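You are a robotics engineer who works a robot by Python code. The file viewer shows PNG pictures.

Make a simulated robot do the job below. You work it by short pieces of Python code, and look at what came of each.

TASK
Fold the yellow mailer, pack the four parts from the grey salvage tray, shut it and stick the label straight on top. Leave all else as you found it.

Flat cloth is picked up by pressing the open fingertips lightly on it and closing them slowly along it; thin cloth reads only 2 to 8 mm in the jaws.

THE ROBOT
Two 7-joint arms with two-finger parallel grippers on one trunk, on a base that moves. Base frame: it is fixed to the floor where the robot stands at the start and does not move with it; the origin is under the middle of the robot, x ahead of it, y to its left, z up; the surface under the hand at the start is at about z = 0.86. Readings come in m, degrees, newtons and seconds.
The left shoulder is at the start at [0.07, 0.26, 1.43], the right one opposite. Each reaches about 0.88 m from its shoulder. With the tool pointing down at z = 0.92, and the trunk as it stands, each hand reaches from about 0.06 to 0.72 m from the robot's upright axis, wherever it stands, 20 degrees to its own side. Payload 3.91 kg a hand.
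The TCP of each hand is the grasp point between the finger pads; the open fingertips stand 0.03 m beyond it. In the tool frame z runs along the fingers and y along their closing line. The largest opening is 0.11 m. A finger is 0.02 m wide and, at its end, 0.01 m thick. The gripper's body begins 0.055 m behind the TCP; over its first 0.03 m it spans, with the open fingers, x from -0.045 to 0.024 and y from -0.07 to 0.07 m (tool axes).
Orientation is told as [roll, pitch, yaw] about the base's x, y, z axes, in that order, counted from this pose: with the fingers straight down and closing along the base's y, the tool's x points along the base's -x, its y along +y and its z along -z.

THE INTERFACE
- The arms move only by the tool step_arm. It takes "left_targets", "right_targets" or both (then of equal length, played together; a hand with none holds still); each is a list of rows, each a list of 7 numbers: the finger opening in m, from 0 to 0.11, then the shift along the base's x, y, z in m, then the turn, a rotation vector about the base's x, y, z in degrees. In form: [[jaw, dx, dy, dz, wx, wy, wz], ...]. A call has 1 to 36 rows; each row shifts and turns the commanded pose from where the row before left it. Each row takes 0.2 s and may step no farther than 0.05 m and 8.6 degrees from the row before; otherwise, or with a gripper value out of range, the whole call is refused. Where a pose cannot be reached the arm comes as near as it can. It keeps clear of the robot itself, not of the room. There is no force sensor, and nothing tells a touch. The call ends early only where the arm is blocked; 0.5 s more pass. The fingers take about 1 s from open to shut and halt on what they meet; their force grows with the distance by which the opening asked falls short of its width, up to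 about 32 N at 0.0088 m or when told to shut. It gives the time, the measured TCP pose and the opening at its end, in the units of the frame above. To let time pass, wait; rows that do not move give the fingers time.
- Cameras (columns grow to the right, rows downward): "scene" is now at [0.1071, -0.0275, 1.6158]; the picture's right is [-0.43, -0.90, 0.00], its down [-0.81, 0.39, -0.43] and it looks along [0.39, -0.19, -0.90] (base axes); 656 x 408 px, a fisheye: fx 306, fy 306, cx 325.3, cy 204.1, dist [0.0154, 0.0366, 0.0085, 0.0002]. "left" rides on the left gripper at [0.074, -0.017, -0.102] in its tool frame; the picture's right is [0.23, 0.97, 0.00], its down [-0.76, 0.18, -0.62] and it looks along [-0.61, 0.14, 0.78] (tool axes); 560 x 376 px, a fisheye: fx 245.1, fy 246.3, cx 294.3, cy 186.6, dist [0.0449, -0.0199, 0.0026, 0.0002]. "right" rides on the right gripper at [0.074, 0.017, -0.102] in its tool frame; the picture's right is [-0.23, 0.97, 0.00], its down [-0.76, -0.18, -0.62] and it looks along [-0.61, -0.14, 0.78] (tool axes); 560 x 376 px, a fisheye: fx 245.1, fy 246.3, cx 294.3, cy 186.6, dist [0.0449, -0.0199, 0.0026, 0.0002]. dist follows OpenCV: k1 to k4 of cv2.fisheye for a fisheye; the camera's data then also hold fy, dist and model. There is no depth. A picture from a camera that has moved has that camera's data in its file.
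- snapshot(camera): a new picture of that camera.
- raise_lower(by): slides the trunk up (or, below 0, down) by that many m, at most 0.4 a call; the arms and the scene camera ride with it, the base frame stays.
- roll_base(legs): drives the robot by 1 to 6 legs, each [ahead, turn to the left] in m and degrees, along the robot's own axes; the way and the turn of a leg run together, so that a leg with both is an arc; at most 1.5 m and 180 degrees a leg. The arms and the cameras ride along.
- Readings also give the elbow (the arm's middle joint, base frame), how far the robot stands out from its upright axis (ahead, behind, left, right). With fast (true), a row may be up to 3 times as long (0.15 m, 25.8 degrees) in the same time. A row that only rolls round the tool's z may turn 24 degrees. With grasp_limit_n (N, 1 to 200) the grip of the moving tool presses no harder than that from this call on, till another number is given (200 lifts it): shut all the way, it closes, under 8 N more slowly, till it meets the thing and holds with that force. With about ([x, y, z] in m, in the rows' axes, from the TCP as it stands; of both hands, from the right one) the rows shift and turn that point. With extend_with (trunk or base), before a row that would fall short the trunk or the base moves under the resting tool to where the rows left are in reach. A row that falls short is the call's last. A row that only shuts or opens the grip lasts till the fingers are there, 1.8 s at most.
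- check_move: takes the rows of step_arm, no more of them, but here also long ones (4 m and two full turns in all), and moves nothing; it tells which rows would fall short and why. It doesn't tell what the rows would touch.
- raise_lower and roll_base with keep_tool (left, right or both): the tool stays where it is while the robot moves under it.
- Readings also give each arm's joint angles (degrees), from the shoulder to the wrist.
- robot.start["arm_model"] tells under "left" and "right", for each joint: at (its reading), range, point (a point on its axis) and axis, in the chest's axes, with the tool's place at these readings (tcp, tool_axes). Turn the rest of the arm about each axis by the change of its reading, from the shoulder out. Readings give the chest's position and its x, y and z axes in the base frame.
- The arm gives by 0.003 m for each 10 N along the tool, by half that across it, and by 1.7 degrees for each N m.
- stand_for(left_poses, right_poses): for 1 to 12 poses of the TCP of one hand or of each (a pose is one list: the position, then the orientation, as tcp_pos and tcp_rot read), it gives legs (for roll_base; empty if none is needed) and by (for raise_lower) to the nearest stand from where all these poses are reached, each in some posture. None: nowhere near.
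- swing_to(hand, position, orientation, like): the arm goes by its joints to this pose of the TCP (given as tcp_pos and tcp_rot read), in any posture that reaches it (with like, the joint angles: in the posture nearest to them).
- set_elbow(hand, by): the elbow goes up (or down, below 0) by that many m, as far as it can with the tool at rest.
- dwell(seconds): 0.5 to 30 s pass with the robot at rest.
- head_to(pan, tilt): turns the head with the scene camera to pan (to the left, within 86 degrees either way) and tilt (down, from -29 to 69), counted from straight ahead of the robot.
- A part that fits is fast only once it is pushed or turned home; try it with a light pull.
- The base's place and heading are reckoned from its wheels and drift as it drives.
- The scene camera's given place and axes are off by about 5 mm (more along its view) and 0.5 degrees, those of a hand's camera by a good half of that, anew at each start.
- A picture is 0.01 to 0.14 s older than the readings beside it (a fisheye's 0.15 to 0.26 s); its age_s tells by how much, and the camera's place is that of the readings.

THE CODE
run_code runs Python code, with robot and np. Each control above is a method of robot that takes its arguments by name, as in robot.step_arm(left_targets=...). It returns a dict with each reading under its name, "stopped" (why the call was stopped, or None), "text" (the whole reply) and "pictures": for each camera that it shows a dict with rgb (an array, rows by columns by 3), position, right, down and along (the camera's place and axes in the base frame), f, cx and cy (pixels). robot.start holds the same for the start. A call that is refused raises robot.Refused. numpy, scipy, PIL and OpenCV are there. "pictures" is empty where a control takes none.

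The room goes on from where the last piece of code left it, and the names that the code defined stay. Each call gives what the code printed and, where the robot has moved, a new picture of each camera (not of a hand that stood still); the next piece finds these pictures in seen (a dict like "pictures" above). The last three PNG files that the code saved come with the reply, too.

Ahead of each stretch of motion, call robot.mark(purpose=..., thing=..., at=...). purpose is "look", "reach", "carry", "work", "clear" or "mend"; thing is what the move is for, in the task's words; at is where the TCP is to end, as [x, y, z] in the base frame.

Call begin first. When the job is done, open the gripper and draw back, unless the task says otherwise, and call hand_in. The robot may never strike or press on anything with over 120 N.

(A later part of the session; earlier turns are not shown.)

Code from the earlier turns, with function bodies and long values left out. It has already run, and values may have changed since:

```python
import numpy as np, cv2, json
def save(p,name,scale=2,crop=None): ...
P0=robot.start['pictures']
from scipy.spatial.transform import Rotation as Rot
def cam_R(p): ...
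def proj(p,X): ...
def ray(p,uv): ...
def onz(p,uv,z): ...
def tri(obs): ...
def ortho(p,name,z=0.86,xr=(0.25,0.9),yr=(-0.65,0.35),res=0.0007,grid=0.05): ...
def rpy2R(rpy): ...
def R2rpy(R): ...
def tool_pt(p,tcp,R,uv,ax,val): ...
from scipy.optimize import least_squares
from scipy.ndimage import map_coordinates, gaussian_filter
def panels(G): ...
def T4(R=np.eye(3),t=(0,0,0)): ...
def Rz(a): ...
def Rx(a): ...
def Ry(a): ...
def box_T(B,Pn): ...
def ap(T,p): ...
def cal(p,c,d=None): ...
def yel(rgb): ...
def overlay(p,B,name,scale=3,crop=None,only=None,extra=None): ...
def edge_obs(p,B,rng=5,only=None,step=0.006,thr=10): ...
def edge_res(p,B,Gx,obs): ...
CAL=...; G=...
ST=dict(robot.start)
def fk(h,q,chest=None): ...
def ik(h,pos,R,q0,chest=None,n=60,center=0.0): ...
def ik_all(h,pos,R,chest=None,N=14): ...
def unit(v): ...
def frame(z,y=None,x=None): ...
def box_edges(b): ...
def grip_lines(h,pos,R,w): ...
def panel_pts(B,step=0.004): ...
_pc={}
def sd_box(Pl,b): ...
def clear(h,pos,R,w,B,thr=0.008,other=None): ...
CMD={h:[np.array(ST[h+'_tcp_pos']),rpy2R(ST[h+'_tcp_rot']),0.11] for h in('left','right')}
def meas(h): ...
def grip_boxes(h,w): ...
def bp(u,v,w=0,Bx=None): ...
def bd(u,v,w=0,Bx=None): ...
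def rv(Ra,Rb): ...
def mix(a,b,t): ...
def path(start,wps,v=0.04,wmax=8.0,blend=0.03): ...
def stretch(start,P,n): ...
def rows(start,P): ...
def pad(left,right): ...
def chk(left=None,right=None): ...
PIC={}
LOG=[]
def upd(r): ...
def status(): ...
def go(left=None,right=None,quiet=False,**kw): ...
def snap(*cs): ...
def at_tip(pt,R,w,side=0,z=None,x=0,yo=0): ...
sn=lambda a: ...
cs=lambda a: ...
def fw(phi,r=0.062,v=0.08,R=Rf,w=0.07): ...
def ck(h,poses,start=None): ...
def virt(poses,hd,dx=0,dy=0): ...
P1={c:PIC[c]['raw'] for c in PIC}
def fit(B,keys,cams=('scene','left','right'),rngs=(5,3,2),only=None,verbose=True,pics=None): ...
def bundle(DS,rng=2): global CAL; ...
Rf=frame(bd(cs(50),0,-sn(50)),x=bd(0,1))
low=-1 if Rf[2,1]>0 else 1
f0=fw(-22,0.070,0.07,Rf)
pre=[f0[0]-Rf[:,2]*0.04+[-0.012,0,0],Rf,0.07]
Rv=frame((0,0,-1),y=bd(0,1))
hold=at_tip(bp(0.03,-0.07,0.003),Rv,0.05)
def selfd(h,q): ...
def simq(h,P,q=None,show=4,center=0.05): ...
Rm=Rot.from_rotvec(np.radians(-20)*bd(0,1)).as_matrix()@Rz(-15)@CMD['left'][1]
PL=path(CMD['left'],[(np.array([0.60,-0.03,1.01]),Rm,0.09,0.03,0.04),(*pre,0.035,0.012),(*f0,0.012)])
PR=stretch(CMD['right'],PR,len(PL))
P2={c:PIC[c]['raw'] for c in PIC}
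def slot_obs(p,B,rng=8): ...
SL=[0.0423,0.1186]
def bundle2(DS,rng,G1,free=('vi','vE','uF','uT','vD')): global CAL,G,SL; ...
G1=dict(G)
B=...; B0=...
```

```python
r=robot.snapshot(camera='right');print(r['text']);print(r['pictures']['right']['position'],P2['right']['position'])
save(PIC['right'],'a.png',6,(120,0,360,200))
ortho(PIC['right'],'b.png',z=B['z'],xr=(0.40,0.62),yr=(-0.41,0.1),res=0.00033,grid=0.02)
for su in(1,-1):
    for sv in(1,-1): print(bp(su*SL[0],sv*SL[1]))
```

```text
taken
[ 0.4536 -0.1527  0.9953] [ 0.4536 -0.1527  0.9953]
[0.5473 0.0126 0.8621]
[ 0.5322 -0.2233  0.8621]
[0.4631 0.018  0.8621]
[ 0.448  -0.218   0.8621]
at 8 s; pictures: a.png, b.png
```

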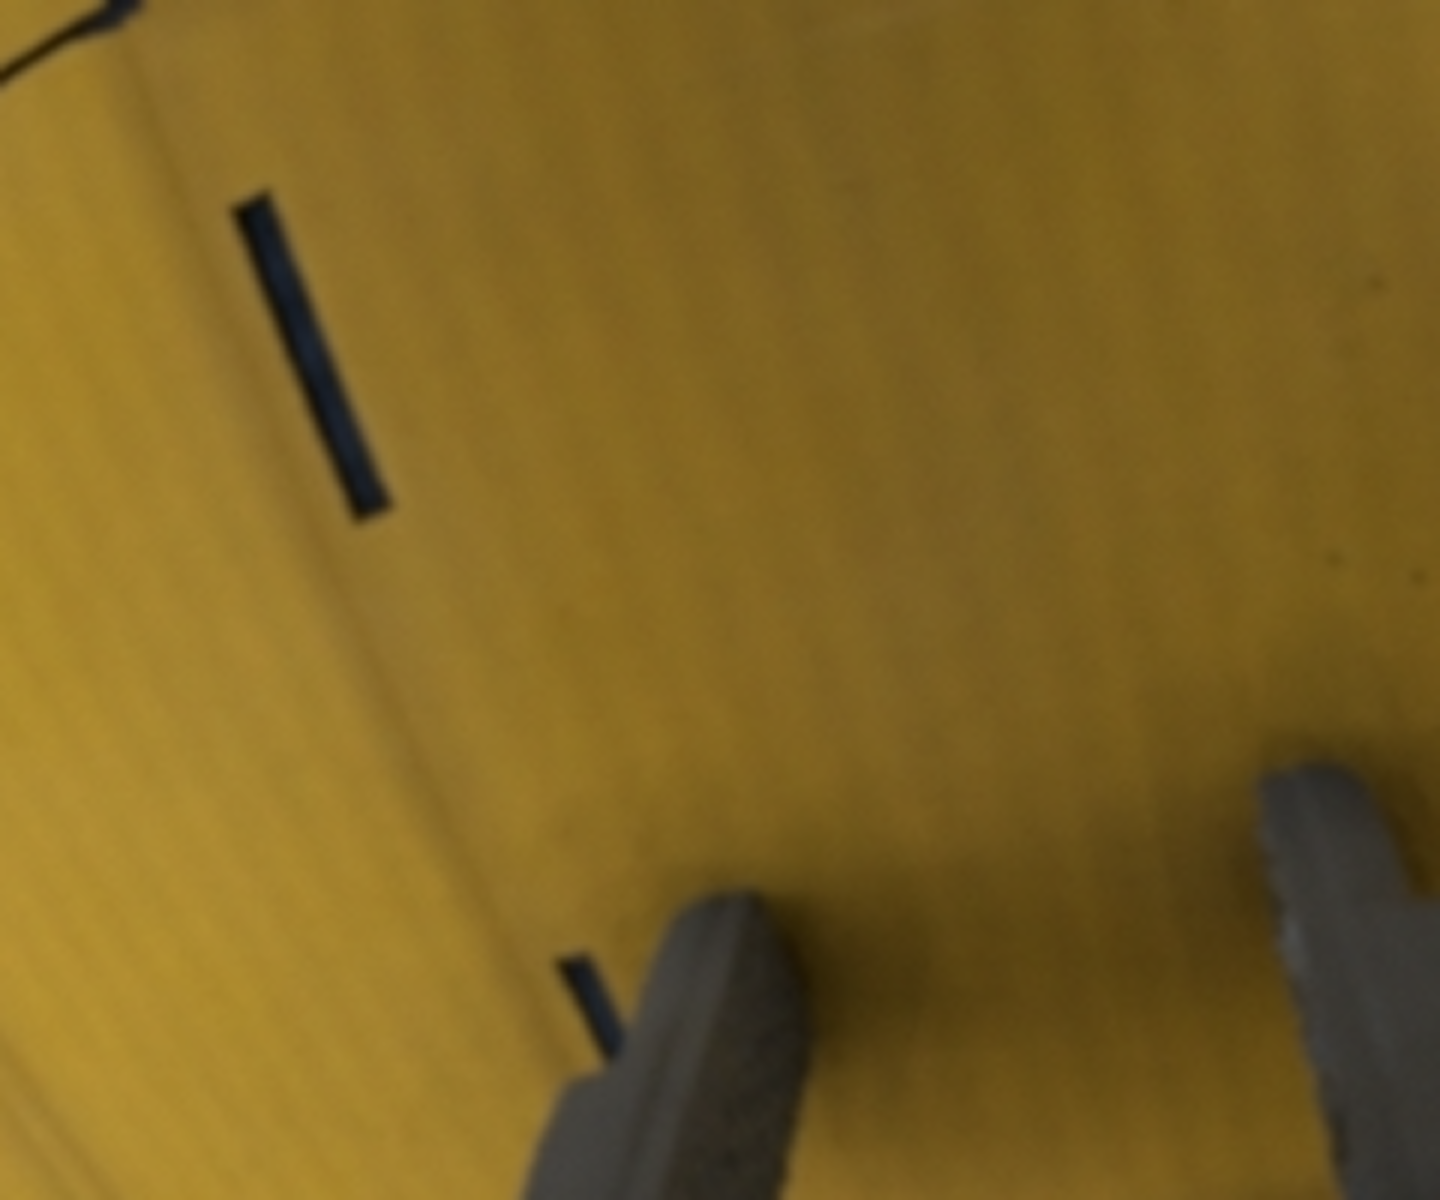

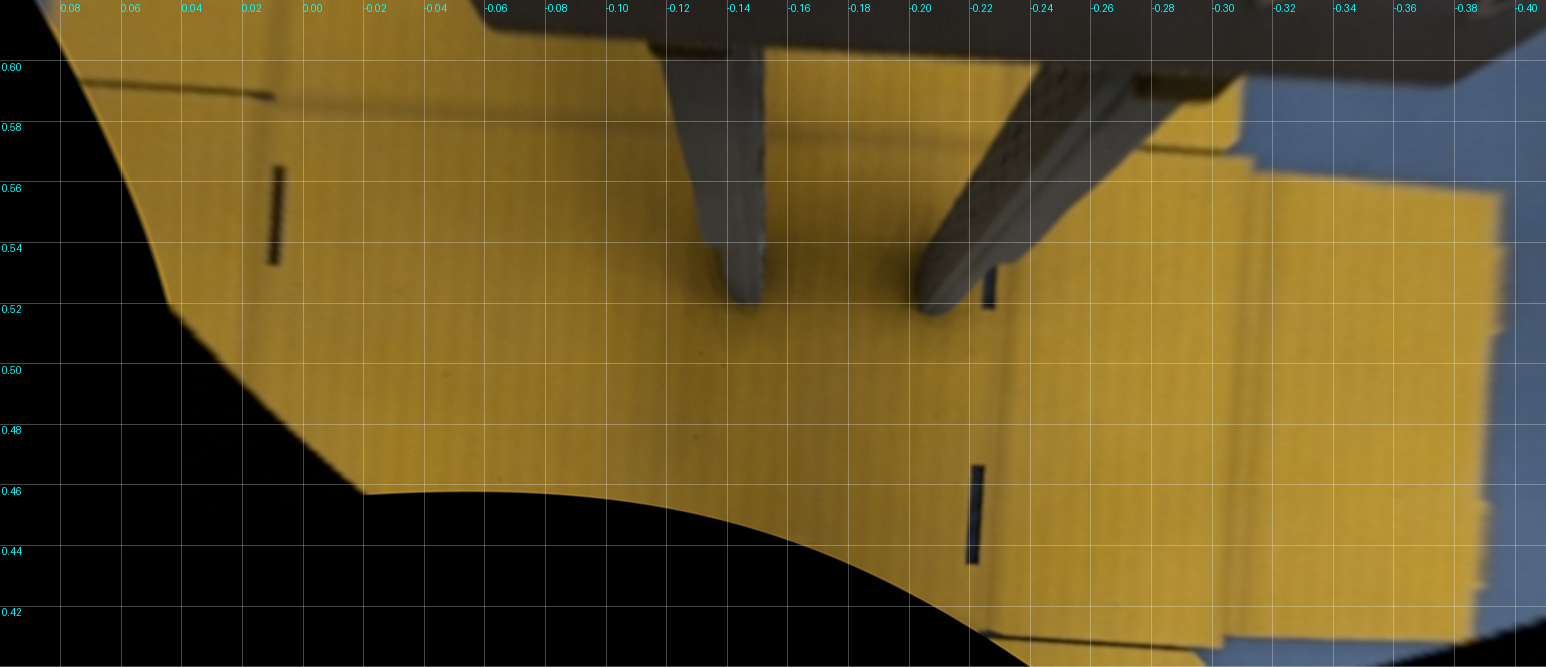

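```python
robot.mark(purpose="work",thing="floor of the yellow mailer (hold it down)",at=[0.525,-0.174,0.890])
c=CMD['right'];go(right=[[c[0]-[0,0,0.002],c[1],c[2]]])
print(LOG[-1])
```

```text
NOTE ["right joints allow a turn about the tool's z of: [150.0, -330.0]"]
left [ 0.3709 -0.0216  0.8756] [39.8, 0.2, -93.4] w 0.0706 err mm [ 1.3  1.9 -0.1] deg [0.2 0.2 0.3] q [36.5, 10.1, -96.1, 94.4, -66.1, -93.3, 80.3] elb [0.3533, 0.2165, 1.1223]
right [ 0.5247 -0.1747  0.8922] [0.0, -0.2, -3.7] w 0.05 err mm [-0.1 -1.   5.9] deg [-0.  -0.2 -0. ] q [67.1, -6.6, -112.1, 41.8, -60.4, -1.8, 132.2] elb [0.3545, -0.2805, 1.2756]
t 8.2 chest [-0.0015, 0.001, 1.4313]
t: 8.2
left_tcp_pos: [0.3709, -0.0216, 0.8756]
left_tcp_rot: [39.8, 0.2, -93.4]
left_gripper_width: 0.0706
left_joint angles: [36.5, 10.1, -96.1, 94.4, -66.1, -93.3, 80.3]
left_elbow: [0.3533, 0.2165, 1.1223]
right_tcp_pos: [0.5247, -0.1747, 0.8922]
right_tcp_rot: [0.0, -0.2, -3.7]
right_gripper_width: 0.05
right_joint angles: [67.1, -6.6, -112.1, 41.8, -60.4, -1.8, 132.2]
right_elbow: [0.3545, -0.2805, 1.2756]
right joints allow a turn about the tool's z of: [150.0, -330.0]
trunk travel left (down, up): [-0.94, 0.0]
robot x, y, heading: [-0.0004, 0.0028, -14.0]
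stands out: [0.608, 0.284, 0.355, 0.323]
chest position: [-0.0015, 0.001, 1.4313]
chest axes: [[0.9713, -0.2377, 0.0017], [0.2377, 0.9713, -0.0001], [-0.0016, 0.0005, 1.0]]
head pan, tilt: [-25.7, 64.4]
at 8 s; pictures: scene
```

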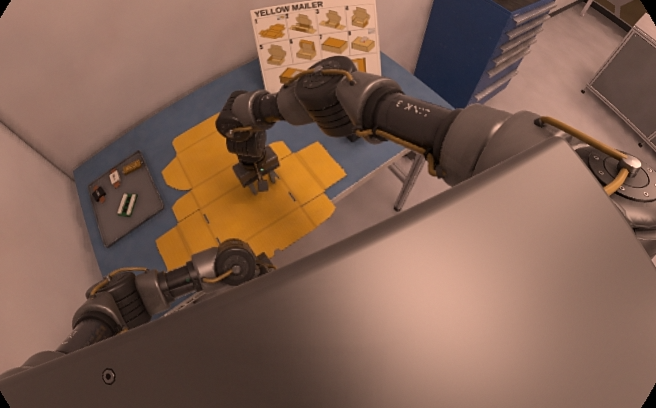

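```python
TIP=0.030;ZT=0.860
c=CMD['right'];PR=[[np.r_[c[0][:2],0.8892],c[1],c[2]]]
def fw(phi,r=0.060,v=0.07,R=None,w=0.07):
    R=Rf if R is None else R
    return at_tip(bp(-G['D']-r*cs(phi),v,r*sn(phi)),R,w,low)
PL=[fw(a,r) for a,r in[(-14,0.064),(-3,0.061),(8,0.06)]]+[fw(a) for a in np.linspace(20,105,9)]
for i,p in enumerate(PL): print(i,p[0],clear('left',*p,dict(B,front=max(0,-14+11*i)),thr=0.01,other=('right',*meas('right'))))
chk(PL,PR)
robot.mark(purpose="work",thing="front wall of the yellow mailer",at=PL[-1][0].tolist())
go(PL,PR);snap()
overlay(PIC['left'],dict(B,front=105),'a.png',2.5);overlay(PIC['right'],dict(B,front=105),'b.png',2.5);overlay(PIC['scene'],dict(B,front=105),'c.png',5,(130,90,370,310))
```

```text
0 [ 0.368  -0.0242  0.8921] [('tip-', 'front', -1.3)]
1 [ 0.3691 -0.0243  0.9044] [('tip-', 'front', -4.0)]
2 [ 0.3706 -0.0244  0.916 ] [('tip-', 'front', -3.2)]
3 [ 0.3737 -0.0246  0.9281] [('tip-', 'front', -3.4)]
4 [ 0.3784 -0.0249  0.9382] [('tip-', 'front', -3.6)]
5 [ 0.3849 -0.0253  0.9472] [('tip-', 'front', -2.9)]
6 [ 0.393  -0.0258  0.9548] [('tip-', 'front', 0.2)]
7 [ 0.4023 -0.0264  0.9608] [('tip-', 'front', 0.7)]
8 [ 0.4125 -0.0271  0.965 ] [('tip-', 'front', 1.2)]
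9 [ 0.4234 -0.0278  0.9673] [('tip-', 'front', 1.5)]
10 [ 0.4345 -0.0285  0.9674] [('tip-', 'front', 1.9)]
11 [ 0.4454 -0.0292  0.9656] [('tip-', 'front', 2.2)]
check 12 rows: every row is in reach
NOTE ["left joints allow a turn about the tool's z of: [220.0, -200.0]", "right joints allow a turn about the tool's z of: [150.0, -330.0]"]
left [ 0.443  -0.0275  0.9666] [39.7, 0.1, -93.7] w 0.0702 err mm [-2.4  1.7  1. ] deg [ 0.1  0.3 -0. ] q [26.5, 13.8, -61.1, 105.9, -64.9, -98.3, 45.0] elb [0.3182, 0.2523, 1.1026]
right [ 0.525  -0.1745  0.8922] [0.0, -0.2, -3.7] w 0.05 err mm [ 0.2 -0.8  3. ] deg [-0.  -0.2 -0. ] q [67.1, -6.4, -111.9, 42.3, -60.5, -2.1, 132.5] elb [0.3523, -0.2817, 1.2752]
t 11.1 chest [-0.0001, 0.0014, 1.4305]
at 11 s; pictures: scene, left, a.png, b.png, c.png
```

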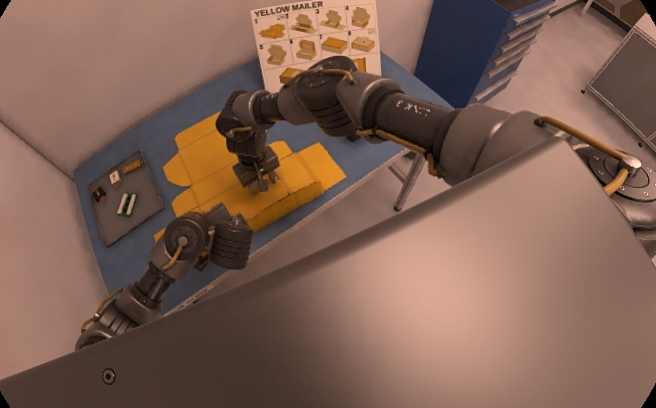

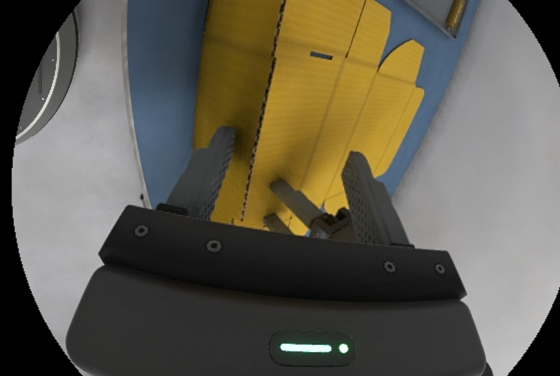

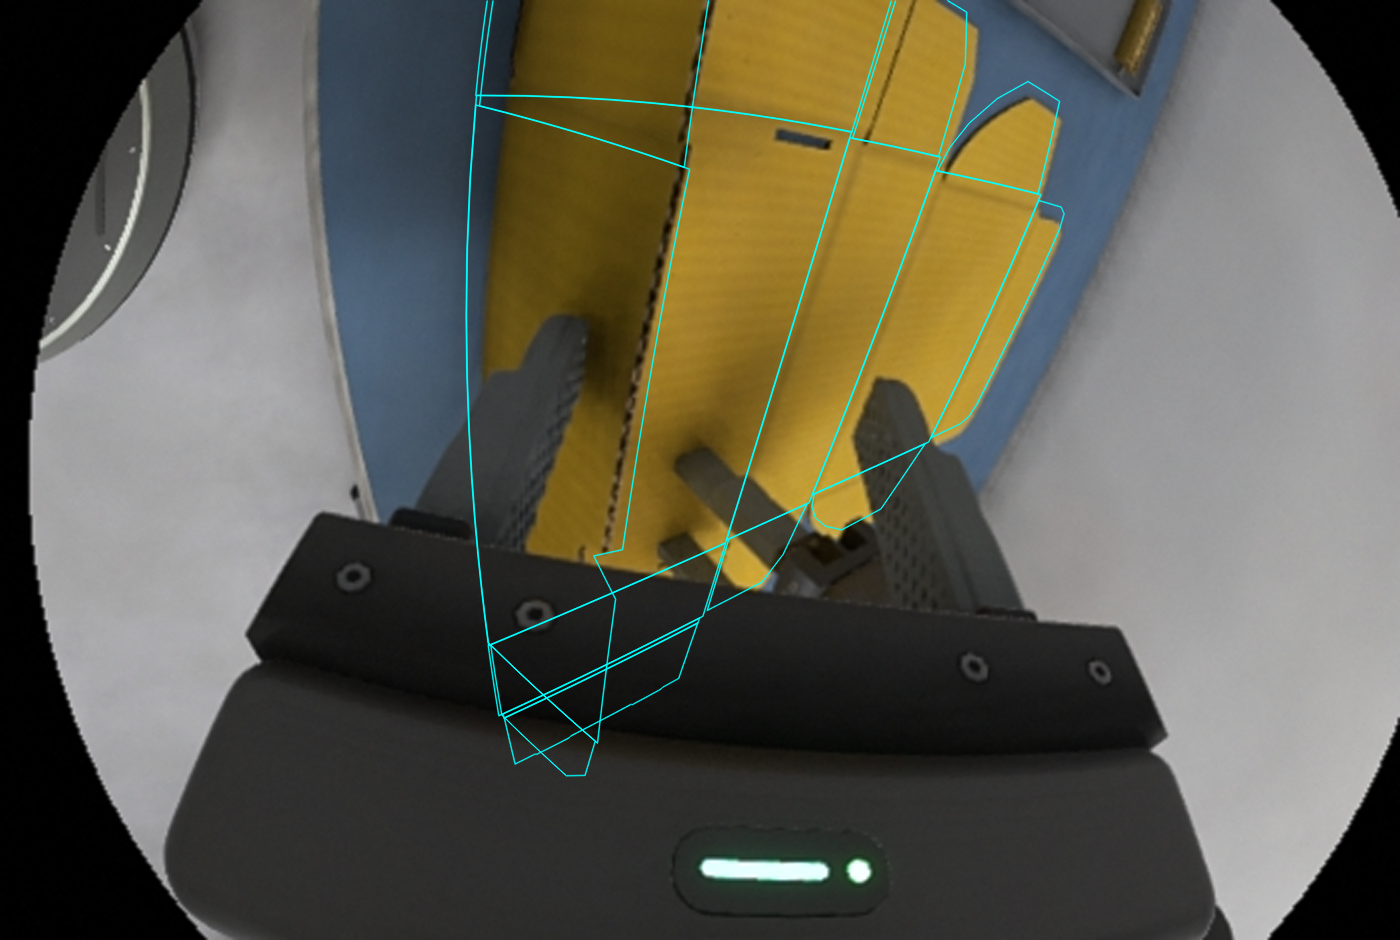

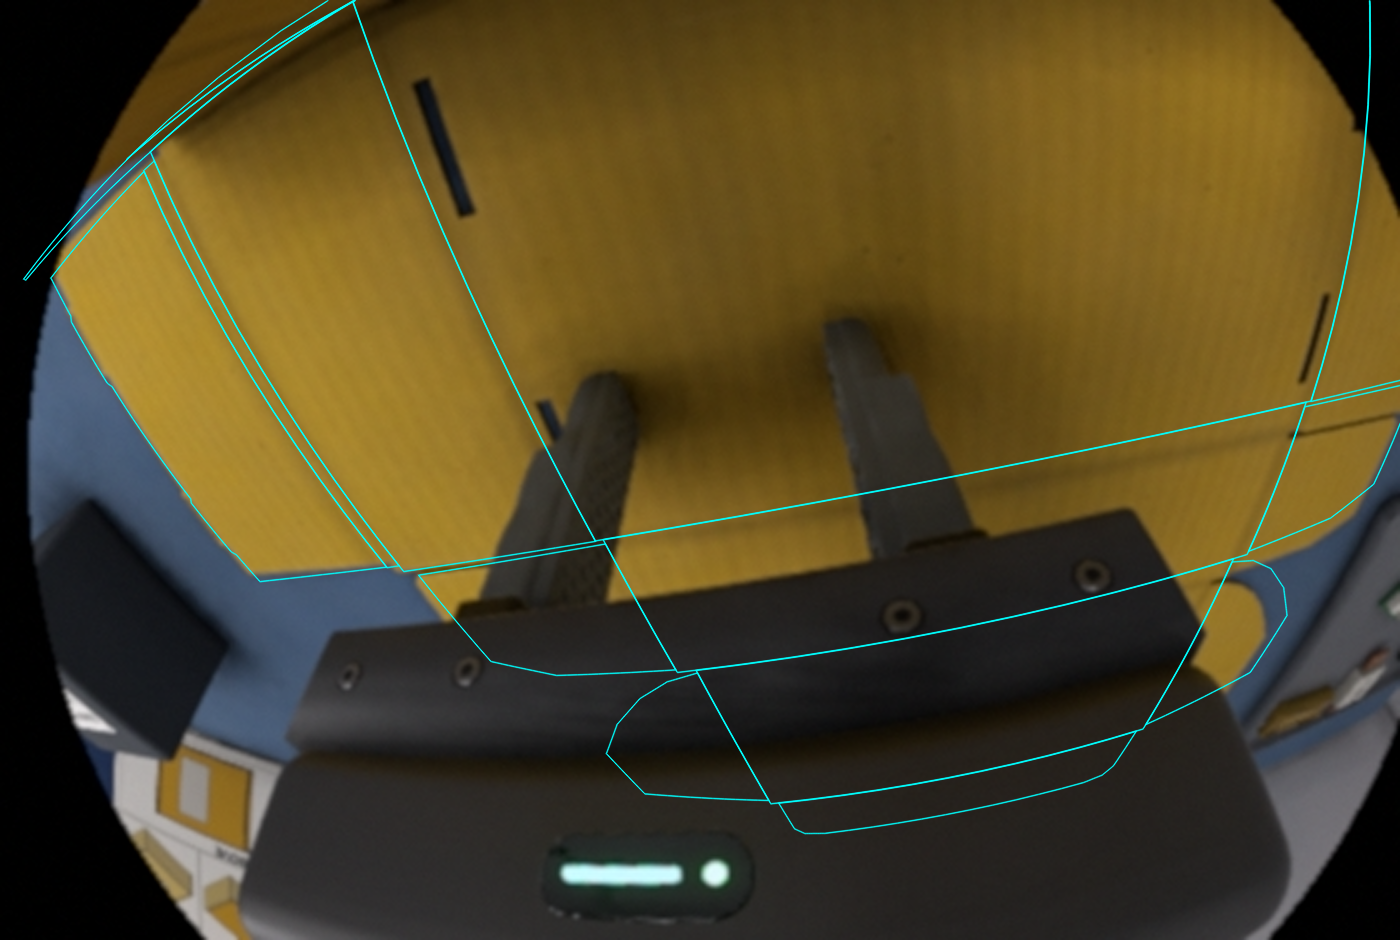

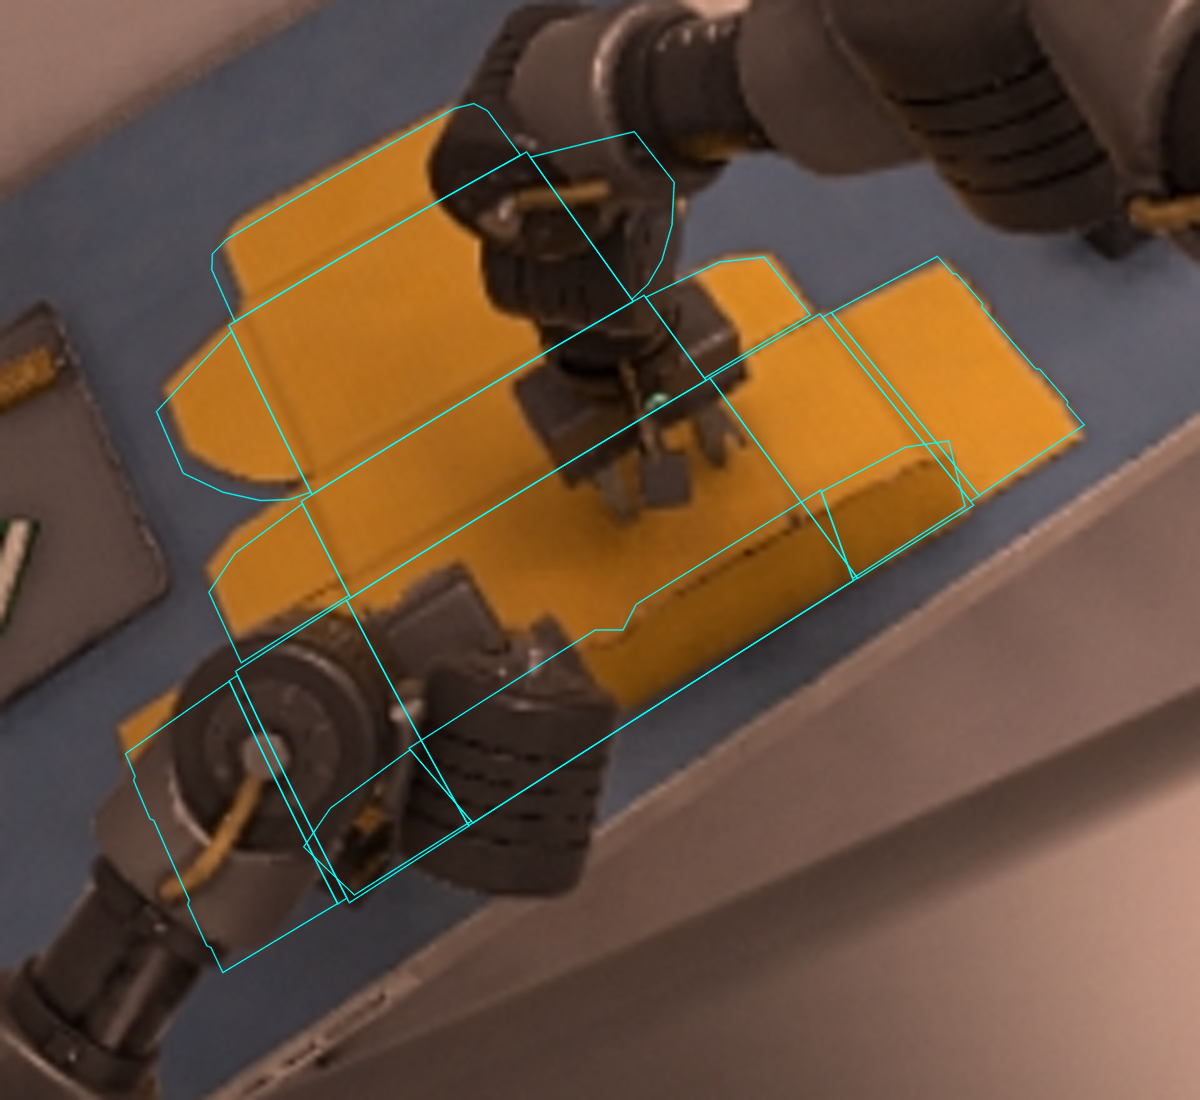

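```python
FL=['inL','inR','beL','beR','dustL','dustR','tuck']
B=fit(dict(B,yaw=-6,x=0.501,y=-0.101),['x','y','yaw'],only=FL,rngs=(6,4,2))
def line_res(p,B,pan,a,b,uv):
    T=box_T(B,panels(G))[pan];A,Bb=ap(T,np.array([a,b],float));n=np.cross(A-p['position'],Bb-p['position']);n/=np.linalg.norm(n)
    return n@ray(p,uv)*p['f']
def mfit(B,keys,obs):
    """obs: (cam,uv,panel,pt) or (cam,uv,panel,a,b)"""
    B=dict(B);sc=np.array([0.001 if k in'xyz' else 1.0 for k in keys]);x00=np.array([B.get(k,0) for k in keys],float)
    def f(x):
        Bx=dict(B);Bx.update(zip(keys,x));Ts=box_T(Bx,panels(G));r=[]
        for o in obs:
            p=PIC[o[0]] if isinstance(o[0],str) else o[0]
            if len(o)==4: r+=list(proj(p,ap(Ts[o[2]],np.array(o[3],float)))-o[1])
            else: r.append(line_res(p,Bx,o[2],o[3],o[4],o[1]))
        return np.r_[r,(x-x00)/sc/100]
    sol=least_squares(f,x00,x_scale=sc);B.update(zip(keys,map(float,sol.x)))
    print({k:round(B[k],4) for k in keys},'res',np.round(sol.fun[:-len(keys)],1));return B
def U(x,y,s=2.5,o=(0,0)): return np.array([(x+.5)/s-.5+o[0],(y+.5)/s-.5+o[1]])
ftop=((-G['uF'],0.1),(-G['uF'],-0.1))
B=mfit(dict(B,front=95),['front'],[('left',U(670,250),'front',*ftop),('left',U(618,510),'front',*ftop),('scene',U(740,550,5,(130,90)),'front',*ftop)])
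overlay(PIC['left'],B,'a.png',2.5,extra=grip_lines('left',*meas('left'))[:72]);overlay(PIC['scene'],B,'c.png',5,(130,90,370,310))
```

```text
{'scene': 138, 'left': 92, 'right': 69} med 0.36 {'x': 0.5048, 'y': -0.1024, 'yaw': -5.9865}
{'front': 94.6364} res [ 0.3 -0.1 -1.1]
at 11 s; pictures: a.png, c.png
```

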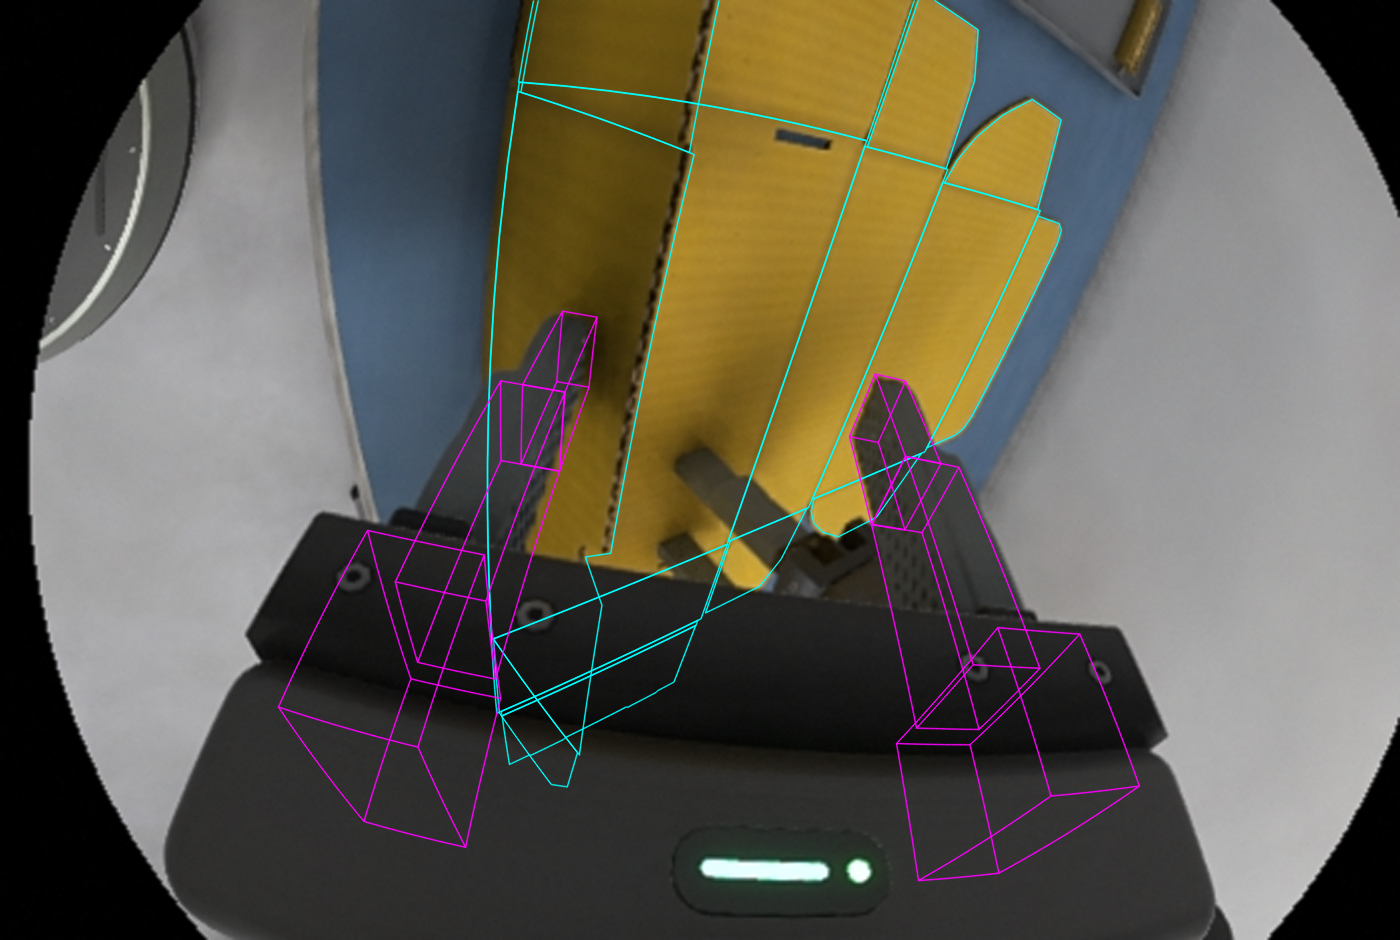

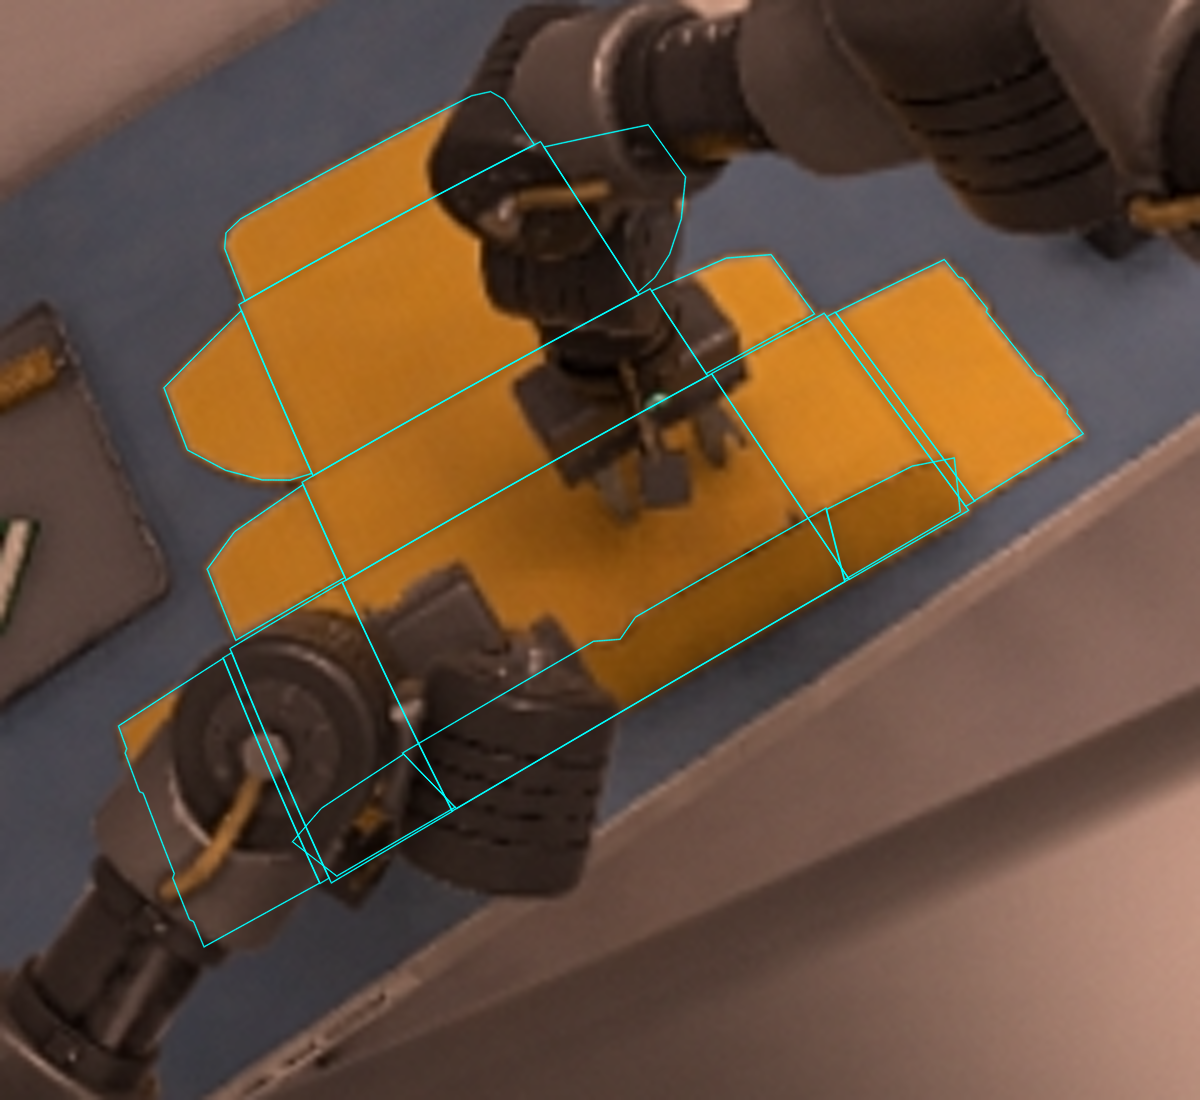

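```python
c=CMD['right'];PR=[[np.r_[c[0][:2],0.8868],c[1],c[2]]]
PL=[fw(a) for a in(102,112,121,121,110,98,86,74,62)]
print(clear('left',*PL[2],dict(B,front=122),thr=0.01,other=('right',*meas('right'))),clear('right',*meas('right'),dict(B,front=125),thr=0.015))
chk(PL,PR)
robot.mark(purpose="work",thing="front wall of the yellow mailer",at=PL[2][0].tolist())
go(PL,PR);snap()
B=fit(B,['x','y','yaw'],only=FL,rngs=(6,4,2))
overlay(PIC['left'],B,'a.png',2.5);overlay(PIC['scene'],B,'c.png',5,(130,90,370,310))
```

```text
[('tip-', 'front', 1.0)] [('tip+', 'base', 0.0), ('tip-', 'base', 0.0), ('tip+', 'TABLE', 2.2), ('tip-', 'TABLE', 2.2)]
check 9 rows: every row is in reach
NOTE ["left joints allow a turn about the tool's z of: [40.0, -180.0]", "right joints allow a turn about the tool's z of: [150.0, -330.0]"]
left [ 0.4111 -0.0219  0.96  ] [39.9, 0.1, -93.6] w 0.0703 err mm [-1.1  0.1 -0.6] deg [0.1 0.1 0.1] q [23.3, 13.7, -62.7, 108.5, -65.8, -102.1, 47.4] elb [0.3019, 0.2583, 1.0949]
right [ 0.524  -0.1718  0.8922] [0.0, -0.2, -3.7] w 0.0499 err mm [-0.8  1.9  5.4] deg [-0.  -0.2 -0. ] q [67.1, -6.5, -111.9, 41.8, -60.5, -1.8, 132.2] elb [0.3489, -0.2806, 1.2747]
t 14.1 chest [-0.0016, 0.0012, 1.4304]
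{'scene': 152, 'left': 91, 'right': 67} med 0.52 {'x': 0.5074, 'y': -0.1016, 'yaw': -7.1559}
at 14 s; pictures: scene, left, a.png, c.png
```

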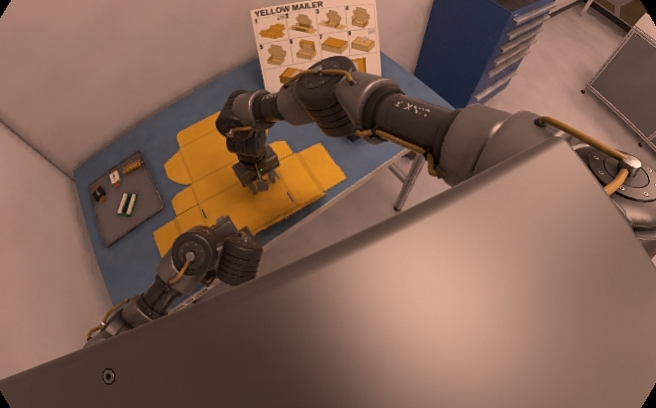

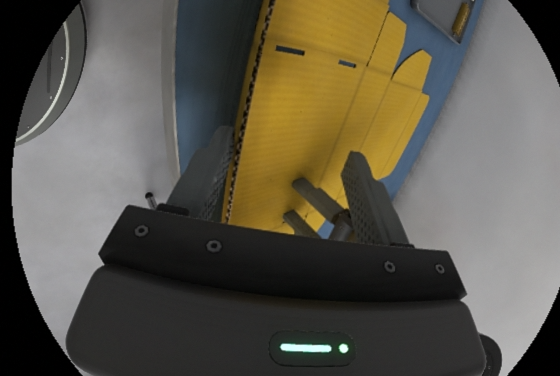

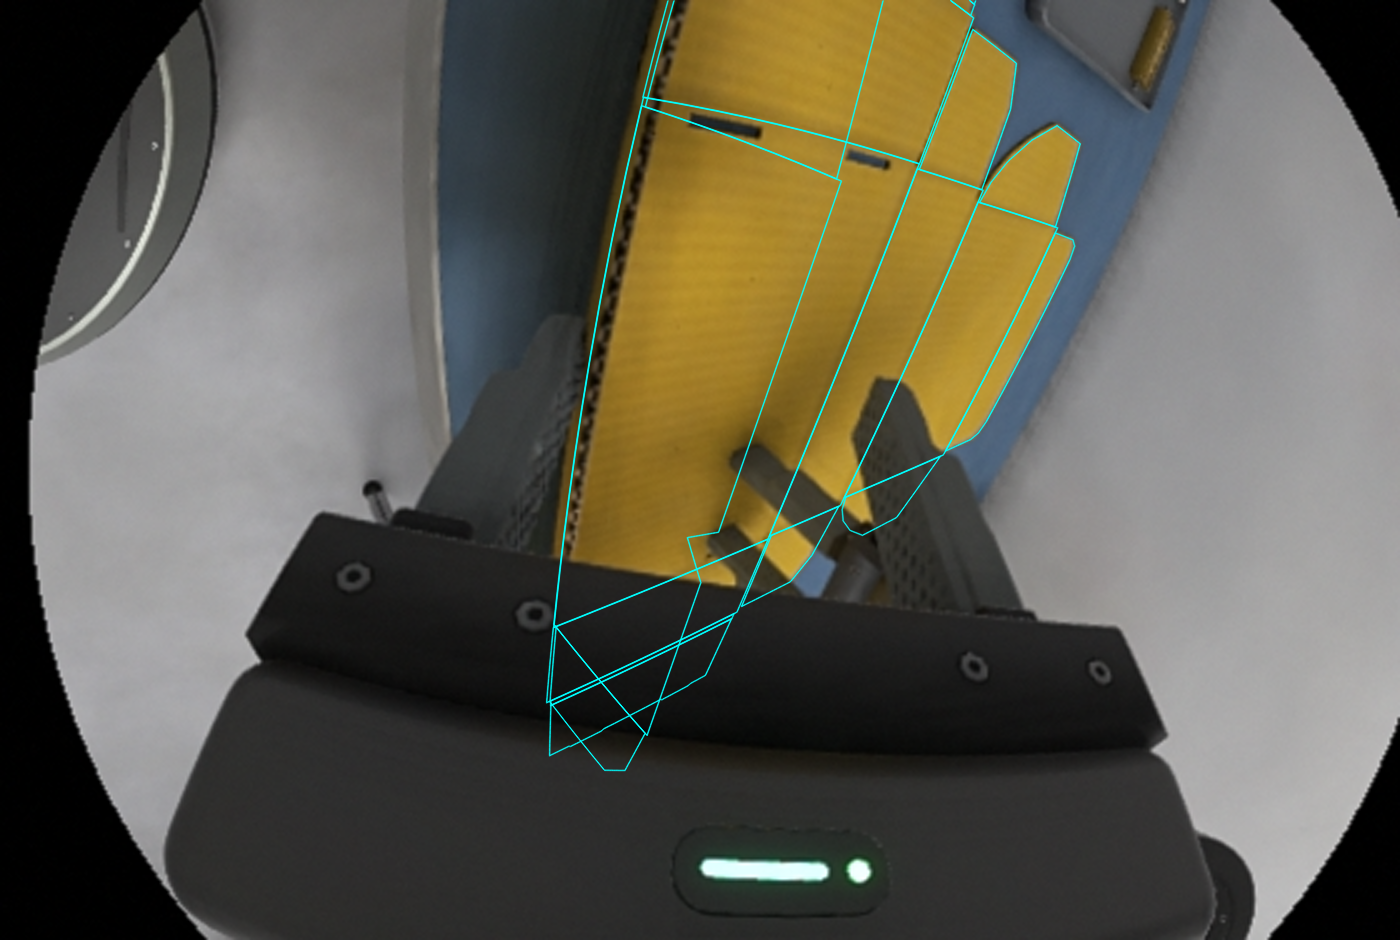

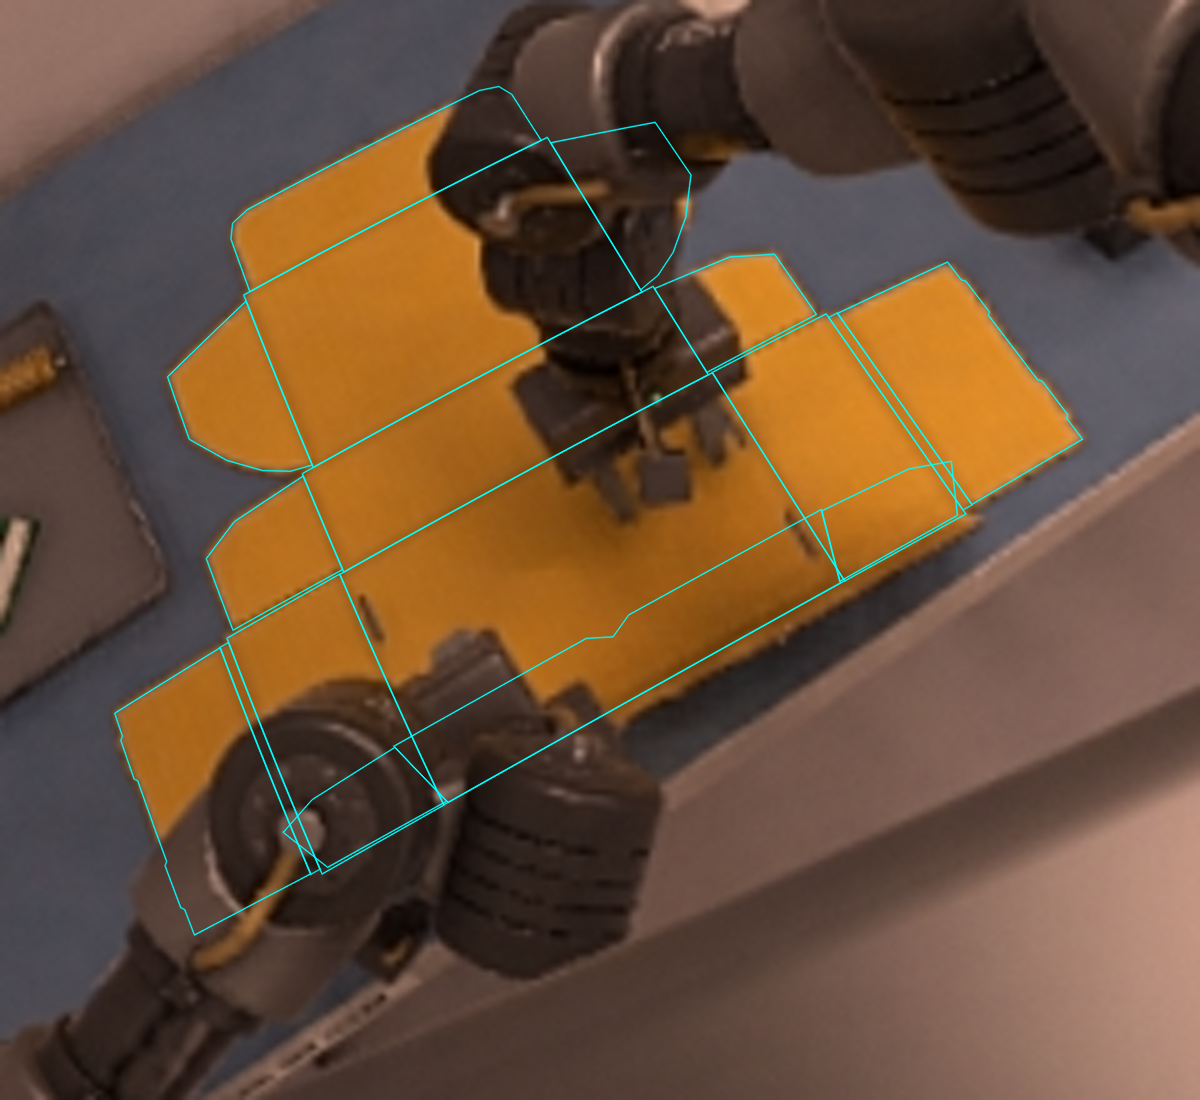

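```python
B=mfit(dict(B,front=55),['front'],[('left',U(655,120),'front',*ftop),('left',U(583,490),'front',*ftop),('scene',U(800,630,5,(130,90)),'front',*ftop)])
print(clear('left',*meas('left'),B,thr=0.02))
save(PIC['left'],'a.png',7,(150,60,330,240))
overlay(PIC['left'],B,'b.png',7,(150,60,330,240),extra=grip_lines('left',*meas('left'))[:72])
```

```text
{'front': 58.8753} res [ 0.1 -0.3  0.6]
[('tip-', 'front', 1.4), ('fin-', 'front', 19.5)]
at 14 s; pictures: a.png, b.png
```

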